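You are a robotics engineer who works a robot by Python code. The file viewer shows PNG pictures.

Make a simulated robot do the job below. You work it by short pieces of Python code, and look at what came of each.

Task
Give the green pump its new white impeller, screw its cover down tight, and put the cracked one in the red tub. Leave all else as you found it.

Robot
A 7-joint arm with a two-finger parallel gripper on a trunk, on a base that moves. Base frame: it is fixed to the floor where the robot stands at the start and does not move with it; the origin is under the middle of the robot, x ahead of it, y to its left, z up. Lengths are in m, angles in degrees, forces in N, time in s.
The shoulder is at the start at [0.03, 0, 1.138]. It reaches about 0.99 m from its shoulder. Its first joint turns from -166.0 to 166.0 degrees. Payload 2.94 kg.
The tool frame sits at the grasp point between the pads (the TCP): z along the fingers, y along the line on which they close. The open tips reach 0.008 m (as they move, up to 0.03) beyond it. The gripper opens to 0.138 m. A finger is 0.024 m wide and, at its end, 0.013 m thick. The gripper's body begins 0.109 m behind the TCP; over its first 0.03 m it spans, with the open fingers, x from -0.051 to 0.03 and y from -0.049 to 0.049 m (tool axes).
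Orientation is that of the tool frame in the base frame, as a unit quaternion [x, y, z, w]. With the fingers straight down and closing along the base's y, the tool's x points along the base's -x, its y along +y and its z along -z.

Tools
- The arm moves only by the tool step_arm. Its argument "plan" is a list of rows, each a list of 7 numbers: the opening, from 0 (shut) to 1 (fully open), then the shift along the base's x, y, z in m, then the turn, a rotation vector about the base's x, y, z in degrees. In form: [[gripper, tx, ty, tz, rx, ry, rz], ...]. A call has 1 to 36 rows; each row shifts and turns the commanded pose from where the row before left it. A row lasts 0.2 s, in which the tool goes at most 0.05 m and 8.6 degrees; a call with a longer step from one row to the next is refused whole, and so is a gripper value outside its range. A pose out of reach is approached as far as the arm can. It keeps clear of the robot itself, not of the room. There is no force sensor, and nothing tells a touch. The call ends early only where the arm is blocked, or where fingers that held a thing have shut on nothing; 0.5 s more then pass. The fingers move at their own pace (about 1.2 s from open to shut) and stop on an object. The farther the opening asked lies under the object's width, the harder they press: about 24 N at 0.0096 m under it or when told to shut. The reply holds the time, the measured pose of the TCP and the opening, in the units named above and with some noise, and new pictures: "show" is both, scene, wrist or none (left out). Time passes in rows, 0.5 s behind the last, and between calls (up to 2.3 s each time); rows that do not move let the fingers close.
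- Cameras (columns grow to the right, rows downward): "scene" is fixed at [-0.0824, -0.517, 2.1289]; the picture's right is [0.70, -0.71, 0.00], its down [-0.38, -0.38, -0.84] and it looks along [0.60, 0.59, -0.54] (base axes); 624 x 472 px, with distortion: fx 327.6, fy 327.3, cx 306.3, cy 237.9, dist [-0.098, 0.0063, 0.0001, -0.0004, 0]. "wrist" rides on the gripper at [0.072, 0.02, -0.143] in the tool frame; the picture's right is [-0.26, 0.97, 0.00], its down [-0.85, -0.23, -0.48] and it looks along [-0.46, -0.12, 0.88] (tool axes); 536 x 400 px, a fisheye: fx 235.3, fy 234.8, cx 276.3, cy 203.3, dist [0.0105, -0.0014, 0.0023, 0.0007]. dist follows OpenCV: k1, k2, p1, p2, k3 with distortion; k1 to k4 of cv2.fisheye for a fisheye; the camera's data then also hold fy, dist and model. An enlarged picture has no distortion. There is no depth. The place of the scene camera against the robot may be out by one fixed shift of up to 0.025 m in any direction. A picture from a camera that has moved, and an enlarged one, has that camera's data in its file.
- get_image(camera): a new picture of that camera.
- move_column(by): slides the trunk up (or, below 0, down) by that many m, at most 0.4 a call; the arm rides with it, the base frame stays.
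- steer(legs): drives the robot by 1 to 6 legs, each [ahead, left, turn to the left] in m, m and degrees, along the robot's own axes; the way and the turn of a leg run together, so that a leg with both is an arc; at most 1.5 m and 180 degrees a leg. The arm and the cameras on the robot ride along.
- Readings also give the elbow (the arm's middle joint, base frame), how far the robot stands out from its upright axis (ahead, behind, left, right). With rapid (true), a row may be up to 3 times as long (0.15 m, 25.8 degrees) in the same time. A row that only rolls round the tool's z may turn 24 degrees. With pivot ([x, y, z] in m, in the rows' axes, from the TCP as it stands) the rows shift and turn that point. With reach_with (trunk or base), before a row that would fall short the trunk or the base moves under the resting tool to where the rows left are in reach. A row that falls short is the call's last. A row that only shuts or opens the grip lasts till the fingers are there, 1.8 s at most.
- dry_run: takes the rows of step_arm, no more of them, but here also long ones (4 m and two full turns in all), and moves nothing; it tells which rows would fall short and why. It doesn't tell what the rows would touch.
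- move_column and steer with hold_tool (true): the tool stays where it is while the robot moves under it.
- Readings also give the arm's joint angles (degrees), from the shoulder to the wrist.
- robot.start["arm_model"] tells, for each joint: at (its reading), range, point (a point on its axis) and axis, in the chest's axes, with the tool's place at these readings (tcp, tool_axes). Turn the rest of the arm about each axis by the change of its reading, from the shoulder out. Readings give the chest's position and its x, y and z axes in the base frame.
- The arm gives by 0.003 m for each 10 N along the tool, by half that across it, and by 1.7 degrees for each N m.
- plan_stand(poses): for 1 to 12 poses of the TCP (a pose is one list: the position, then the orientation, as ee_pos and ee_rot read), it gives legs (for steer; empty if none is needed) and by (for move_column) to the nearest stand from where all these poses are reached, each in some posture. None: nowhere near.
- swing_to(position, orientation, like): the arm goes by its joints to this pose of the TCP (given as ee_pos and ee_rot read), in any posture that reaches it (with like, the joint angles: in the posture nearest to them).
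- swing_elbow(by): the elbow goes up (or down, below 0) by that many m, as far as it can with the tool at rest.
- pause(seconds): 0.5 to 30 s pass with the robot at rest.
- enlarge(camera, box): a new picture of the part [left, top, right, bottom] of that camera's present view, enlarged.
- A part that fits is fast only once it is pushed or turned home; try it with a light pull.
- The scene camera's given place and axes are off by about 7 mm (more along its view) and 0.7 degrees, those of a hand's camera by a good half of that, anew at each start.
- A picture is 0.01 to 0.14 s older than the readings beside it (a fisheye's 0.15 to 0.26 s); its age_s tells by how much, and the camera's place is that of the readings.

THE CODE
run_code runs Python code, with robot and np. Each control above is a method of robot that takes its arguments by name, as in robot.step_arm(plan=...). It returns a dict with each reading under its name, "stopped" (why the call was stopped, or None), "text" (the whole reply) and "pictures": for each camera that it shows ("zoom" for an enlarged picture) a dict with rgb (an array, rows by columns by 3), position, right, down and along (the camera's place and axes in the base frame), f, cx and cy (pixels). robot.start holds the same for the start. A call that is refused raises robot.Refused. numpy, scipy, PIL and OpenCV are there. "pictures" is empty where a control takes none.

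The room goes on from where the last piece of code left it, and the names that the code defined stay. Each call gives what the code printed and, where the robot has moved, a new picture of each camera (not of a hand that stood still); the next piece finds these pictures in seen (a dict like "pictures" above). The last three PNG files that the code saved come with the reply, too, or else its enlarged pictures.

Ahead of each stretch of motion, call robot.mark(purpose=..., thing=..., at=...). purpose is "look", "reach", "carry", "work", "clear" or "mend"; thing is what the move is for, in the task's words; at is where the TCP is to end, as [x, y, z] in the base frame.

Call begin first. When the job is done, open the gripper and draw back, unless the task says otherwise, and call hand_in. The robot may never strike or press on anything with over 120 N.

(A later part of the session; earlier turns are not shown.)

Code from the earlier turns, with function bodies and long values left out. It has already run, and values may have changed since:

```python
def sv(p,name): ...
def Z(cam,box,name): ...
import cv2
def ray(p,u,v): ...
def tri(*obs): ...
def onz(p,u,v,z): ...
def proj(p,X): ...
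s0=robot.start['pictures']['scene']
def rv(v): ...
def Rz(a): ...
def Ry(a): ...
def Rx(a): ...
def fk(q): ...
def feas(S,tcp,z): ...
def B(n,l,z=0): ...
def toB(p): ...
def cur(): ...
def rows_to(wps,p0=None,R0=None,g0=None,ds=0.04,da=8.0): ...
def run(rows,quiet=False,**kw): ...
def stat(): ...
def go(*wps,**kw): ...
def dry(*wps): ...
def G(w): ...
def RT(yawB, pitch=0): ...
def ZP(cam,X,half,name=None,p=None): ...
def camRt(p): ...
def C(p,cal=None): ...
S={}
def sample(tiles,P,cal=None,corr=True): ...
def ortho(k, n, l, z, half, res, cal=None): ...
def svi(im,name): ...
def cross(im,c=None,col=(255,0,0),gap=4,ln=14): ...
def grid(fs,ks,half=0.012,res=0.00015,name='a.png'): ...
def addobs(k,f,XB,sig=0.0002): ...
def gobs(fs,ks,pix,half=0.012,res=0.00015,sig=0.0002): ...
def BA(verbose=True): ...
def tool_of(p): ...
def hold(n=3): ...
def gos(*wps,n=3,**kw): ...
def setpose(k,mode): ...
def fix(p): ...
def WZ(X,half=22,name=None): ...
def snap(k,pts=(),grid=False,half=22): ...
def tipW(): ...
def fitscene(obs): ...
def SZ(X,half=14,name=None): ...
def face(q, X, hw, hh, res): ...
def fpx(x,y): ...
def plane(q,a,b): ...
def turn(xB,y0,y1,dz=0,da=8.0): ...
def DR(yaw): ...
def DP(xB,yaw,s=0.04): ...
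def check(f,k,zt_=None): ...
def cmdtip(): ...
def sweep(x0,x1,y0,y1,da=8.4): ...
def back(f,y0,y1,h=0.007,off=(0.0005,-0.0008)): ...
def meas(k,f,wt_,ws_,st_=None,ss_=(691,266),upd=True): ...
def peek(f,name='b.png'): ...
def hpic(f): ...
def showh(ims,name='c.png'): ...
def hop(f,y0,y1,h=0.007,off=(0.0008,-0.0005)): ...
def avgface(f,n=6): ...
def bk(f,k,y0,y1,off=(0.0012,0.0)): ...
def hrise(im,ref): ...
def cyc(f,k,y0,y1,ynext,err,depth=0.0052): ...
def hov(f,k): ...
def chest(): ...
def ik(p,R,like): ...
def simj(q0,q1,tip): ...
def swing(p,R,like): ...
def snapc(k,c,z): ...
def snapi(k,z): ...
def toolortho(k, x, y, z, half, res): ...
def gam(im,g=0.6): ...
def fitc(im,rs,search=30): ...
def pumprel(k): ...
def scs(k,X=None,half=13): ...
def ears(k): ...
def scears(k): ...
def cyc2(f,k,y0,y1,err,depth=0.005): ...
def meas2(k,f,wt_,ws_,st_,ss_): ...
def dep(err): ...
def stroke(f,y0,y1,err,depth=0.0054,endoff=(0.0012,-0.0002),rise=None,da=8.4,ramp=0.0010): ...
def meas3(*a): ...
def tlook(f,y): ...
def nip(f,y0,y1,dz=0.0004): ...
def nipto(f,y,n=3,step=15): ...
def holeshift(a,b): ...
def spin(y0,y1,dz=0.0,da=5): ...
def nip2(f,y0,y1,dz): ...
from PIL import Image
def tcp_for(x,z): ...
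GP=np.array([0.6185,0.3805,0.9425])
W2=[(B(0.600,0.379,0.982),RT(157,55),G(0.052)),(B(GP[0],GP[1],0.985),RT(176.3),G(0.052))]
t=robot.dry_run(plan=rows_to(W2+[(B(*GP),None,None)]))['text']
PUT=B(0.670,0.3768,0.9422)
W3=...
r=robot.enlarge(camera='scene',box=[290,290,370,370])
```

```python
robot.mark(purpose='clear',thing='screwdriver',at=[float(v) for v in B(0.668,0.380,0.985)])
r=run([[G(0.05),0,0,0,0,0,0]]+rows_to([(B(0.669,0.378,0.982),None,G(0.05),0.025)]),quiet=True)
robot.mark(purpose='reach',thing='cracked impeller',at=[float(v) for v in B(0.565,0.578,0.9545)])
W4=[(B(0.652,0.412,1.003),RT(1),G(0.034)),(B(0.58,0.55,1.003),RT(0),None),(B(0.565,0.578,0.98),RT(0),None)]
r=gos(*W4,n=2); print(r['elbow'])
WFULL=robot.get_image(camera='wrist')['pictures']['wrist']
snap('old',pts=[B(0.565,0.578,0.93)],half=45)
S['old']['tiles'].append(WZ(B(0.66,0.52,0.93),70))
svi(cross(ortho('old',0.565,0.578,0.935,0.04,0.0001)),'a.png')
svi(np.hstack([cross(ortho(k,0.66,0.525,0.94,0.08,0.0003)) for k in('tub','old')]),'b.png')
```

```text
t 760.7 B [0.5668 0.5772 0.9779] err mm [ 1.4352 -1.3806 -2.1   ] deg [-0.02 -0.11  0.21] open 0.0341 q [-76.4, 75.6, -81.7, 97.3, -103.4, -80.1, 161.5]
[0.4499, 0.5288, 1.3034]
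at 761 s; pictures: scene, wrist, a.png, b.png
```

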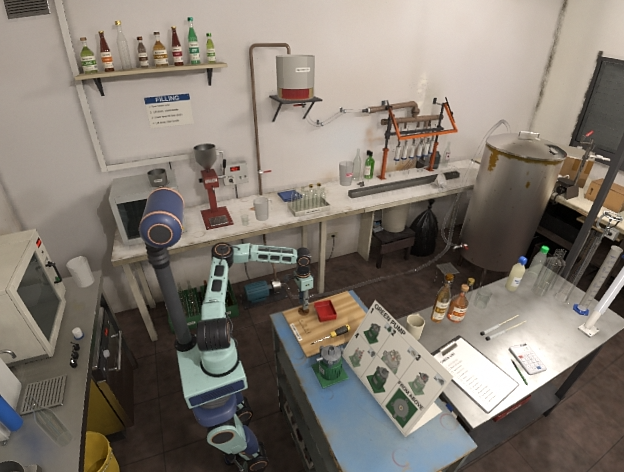

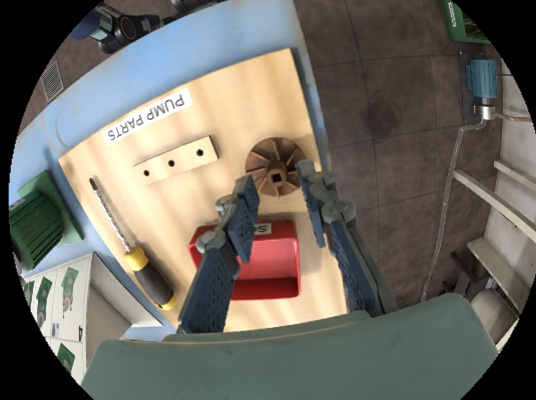

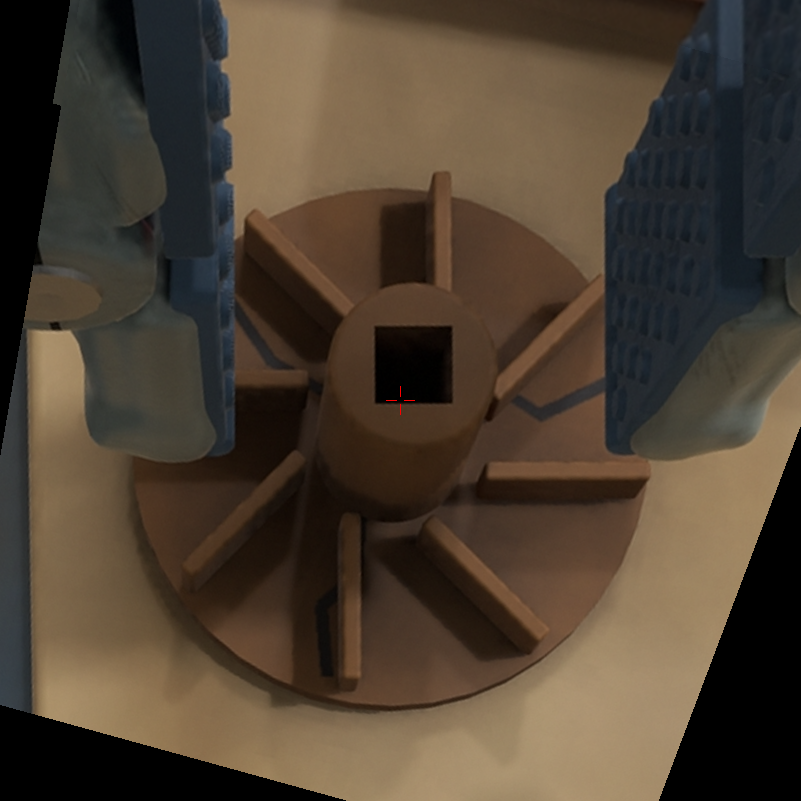

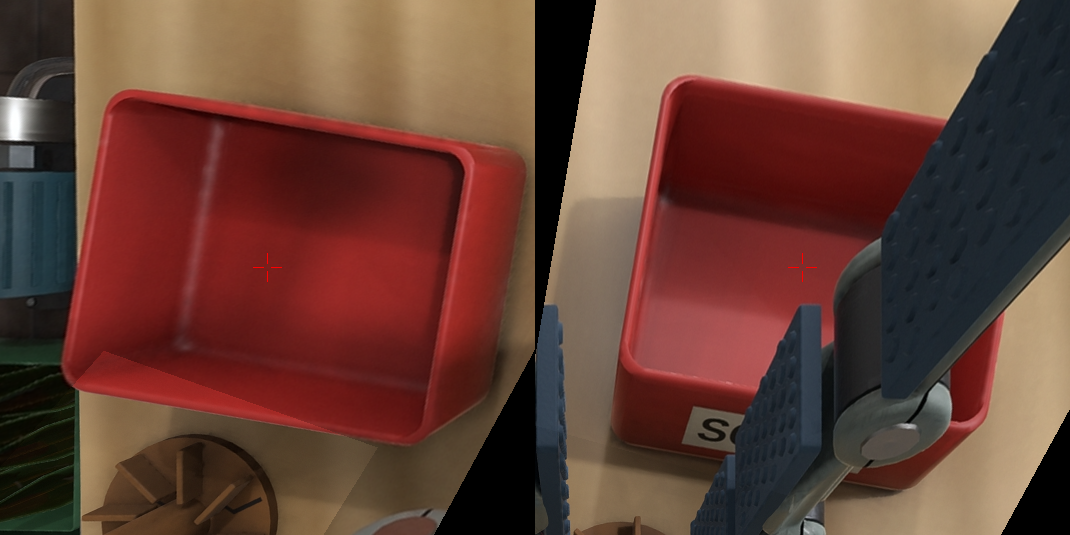

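```python
robot.mark(purpose='reach',thing='cracked impeller',at=[float(v) for v in B(0.5662,0.578,0.955)])
r=run(rows_to([(B(0.5662,0.578,0.955),None,None,0.013)])+[[0,0,0,0,0,0,0]]*2)
if 0.012<r['opening']<0.021:
    TUB=B(0.661,0.520,0.9585)
    robot.mark(purpose='carry',thing='cracked impeller',at=[float(v) for v in TUB])
    W5=[(B(0.5662,0.578,0.990),None,None,0.02),(B(0.578,0.571,1.010),RT(-1),None),(B(0.648,0.528,1.010),RT(-8),None),(B(0.661,0.520,0.998),RT(-9),None),(B(0.661,0.520,0.968),None,None,0.016),(TUB,None,None,0.005)]
    r=go(*W5)
    r=robot.enlarge(camera='scene',box=[290,280,370,360]); Image.fromarray(r['pictures']['zoom']['rgb']).save('a.png')
```

```text
t 762.4 B [0.5678 0.5785 0.9536] err mm [ 1.6172 -0.1447 -1.4   ] deg [-0.  -0.   0.1] open 0.0169 q [-75.7, 77.2, -79.4, 97.3, -101.6, -78.2, 161.1]
t 764.9 B [0.6631 0.5192 0.9577] err mm [ 1.6615 -1.4704 -0.8   ] deg [-0.47  0.01  0.03] open 0.0169 q [-58.7, 79.5, -79.1, 81.3, -102.5, -80.7, 168.7]
at 765 s; pictures: scene, wrist, a.png
```

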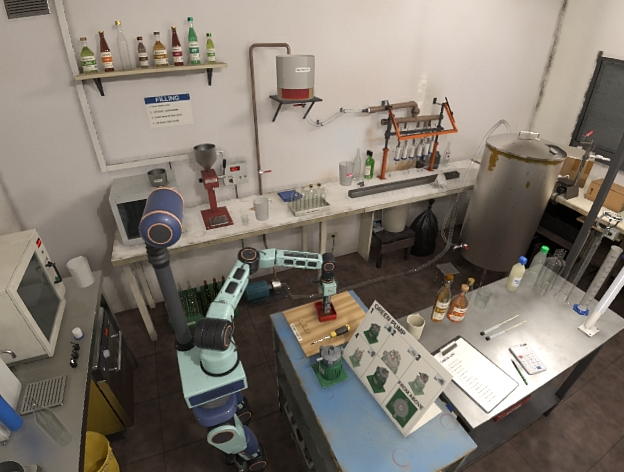

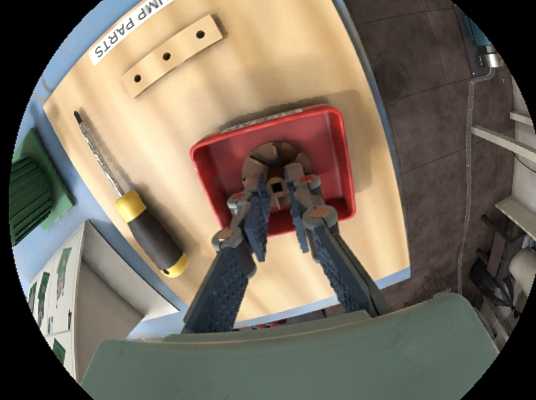

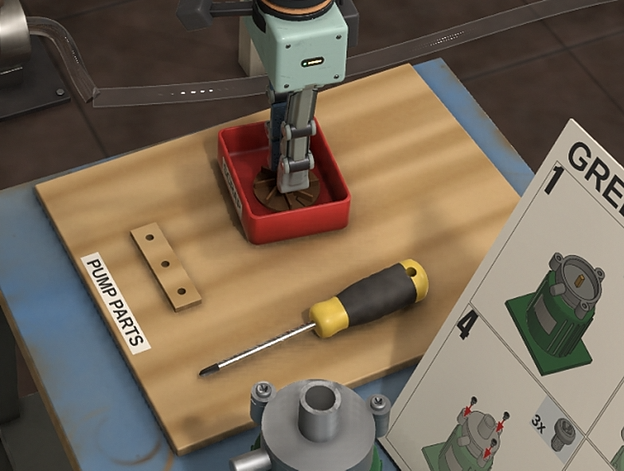

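```python
END=B(0.64,0.51,1.14)
robot.mark(purpose='clear',thing='cracked impeller',at=[float(v) for v in END])
r=run([[G(0.034),0,0,0,0,0,0]]+rows_to([(B(0.661,0.520,1.02),None,G(0.034),0.022),(END,None,0.8)])+[[0.8,0,0,0,0,0,0]])
print(r['elbow'])
box=[275,280,395,400]
now=robot.enlarge(camera='scene',box=box)['pictures']['zoom']; Image.fromarray(now['rgb']).save('a.png')
full=robot.get_image(camera='scene')['pictures']['scene']['rgb']; st0=robot.start['pictures']['scene']['rgb'] if 'pictures' in robot.start and 'scene' in robot.start['pictures'] else s0['rgb']
svi(np.vstack([cv2.resize(im[240:472,250:624],None,fx=3,fy=3,interpolation=cv2.INTER_CUBIC) for im in(st0,full)]),'b.png')
WFULL=robot.get_image(camera='wrist')['pictures']['wrist']
a=WZ(B(0.527,0.2126,1.02),32)['rgb']; b=SZ(B(0.527,0.2126,1.02),16)['rgb']
svi(np.hstack([cv2.resize(a,(int(a.shape[1]*520/a.shape[0]),520)),cv2.resize(b,(int(b.shape[1]*520/b.shape[0]),520))]),'c.png')
```

```text
t 767.5 B [0.6415 0.5091 1.1404] err mm [ 1.0595 -1.3817  0.4   ] deg [ 0.11 -0.03 -0.08] open 0.11 q [-60.7, 65.4, -90.4, 79.0, -114.0, -94.9, 170.0]
[0.4973, 0.4396, 1.3658]
at 767 s; pictures: scene, wrist, a.png, b.png, c.png
```

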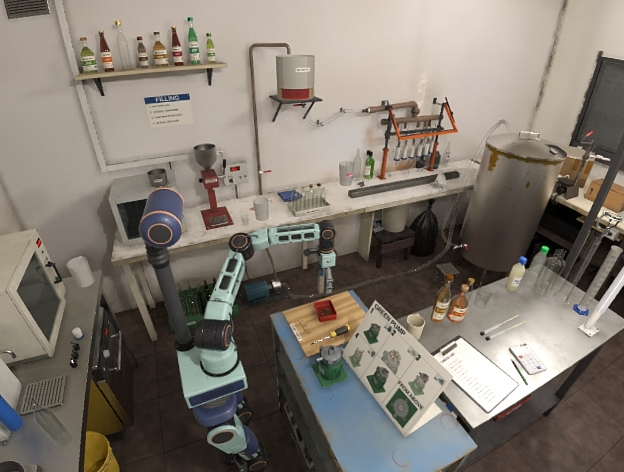

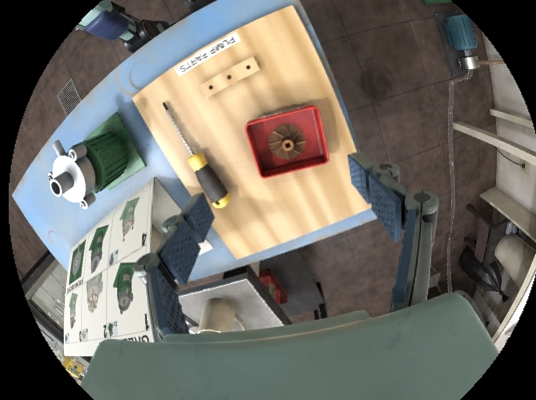

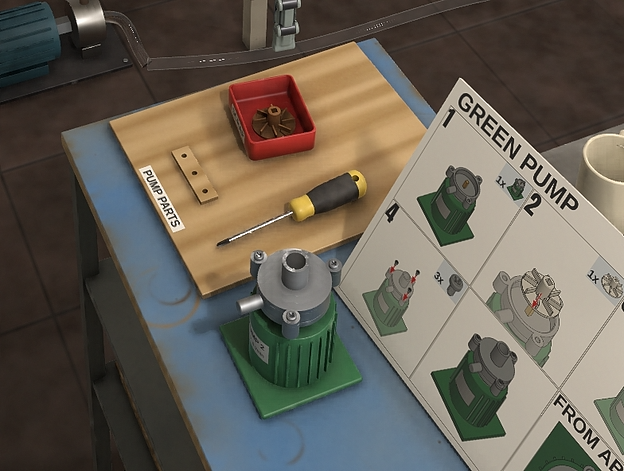

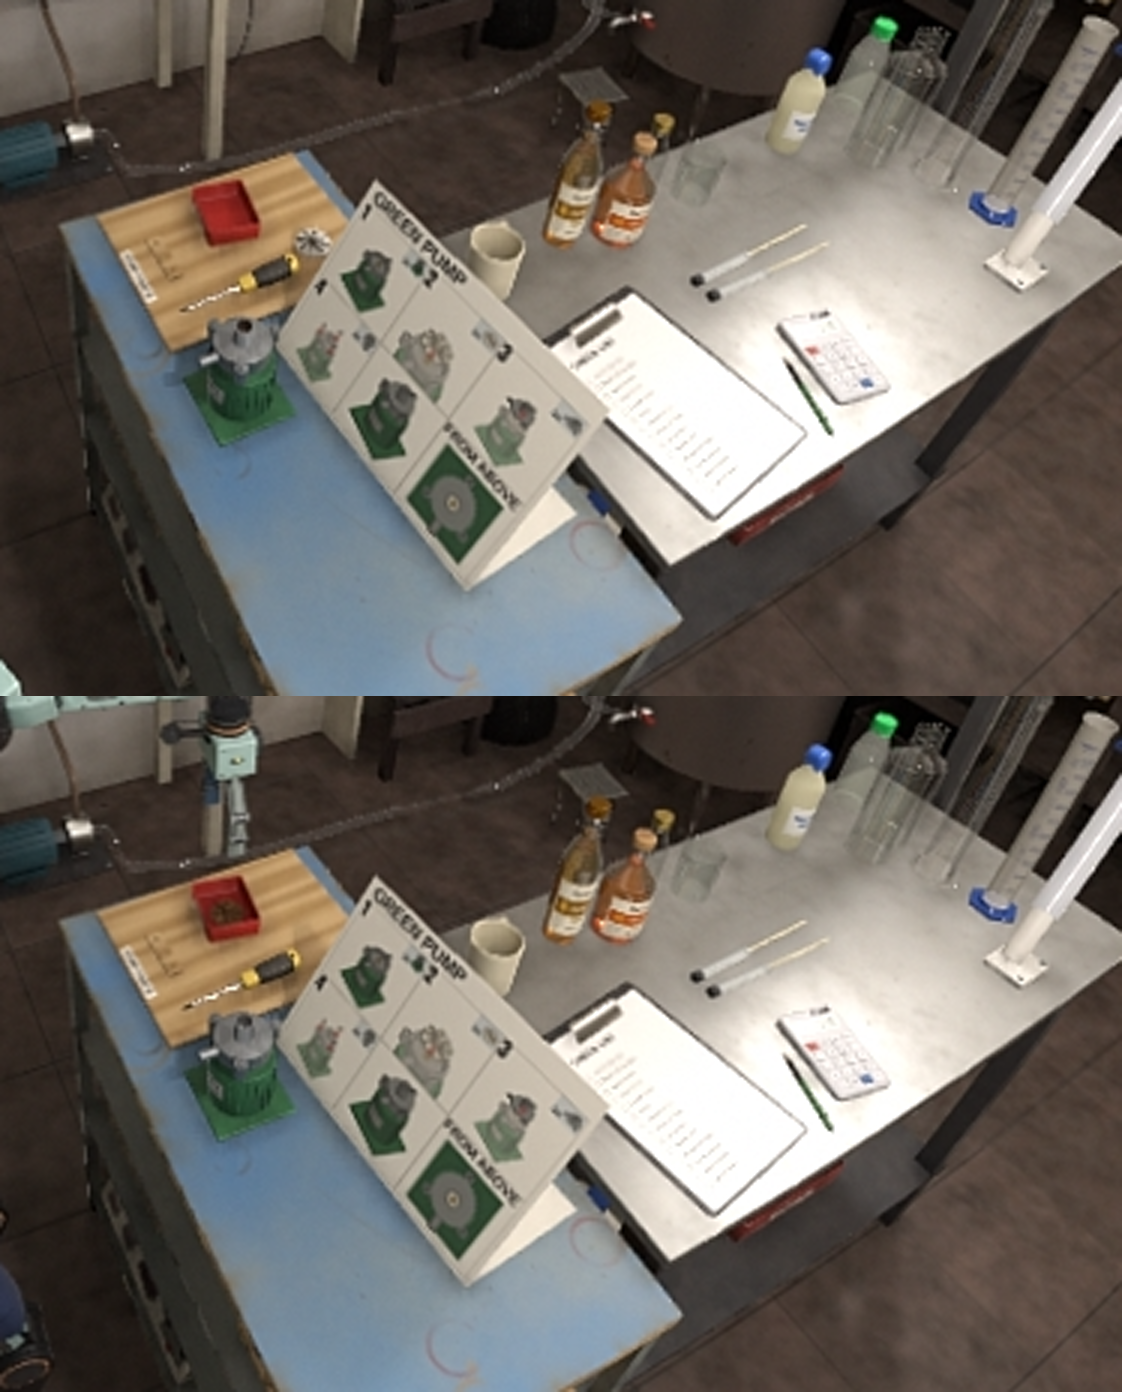

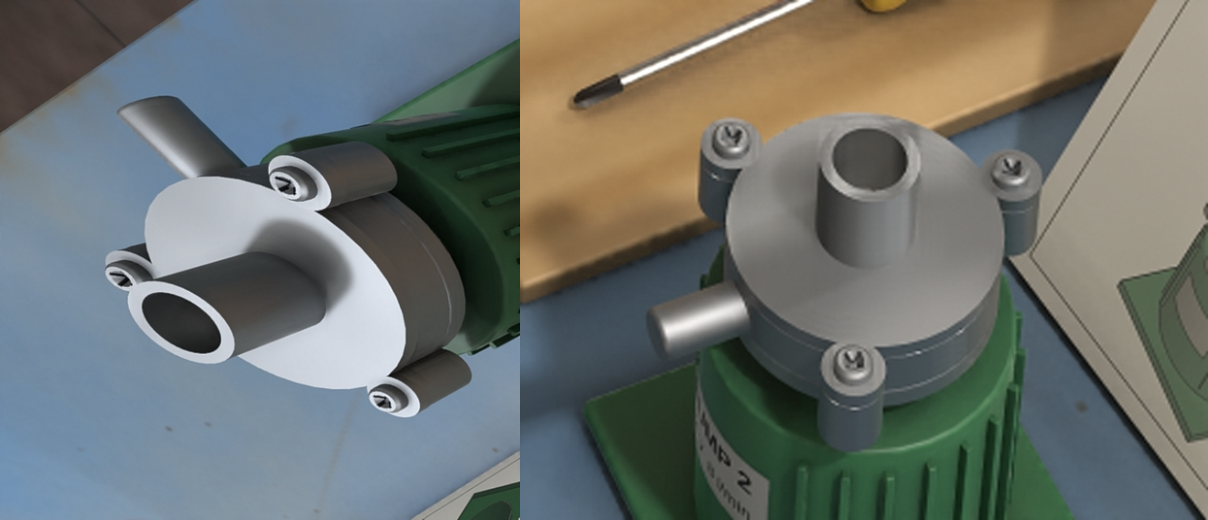

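Request:
hand_in()

```text
Handed in.
```

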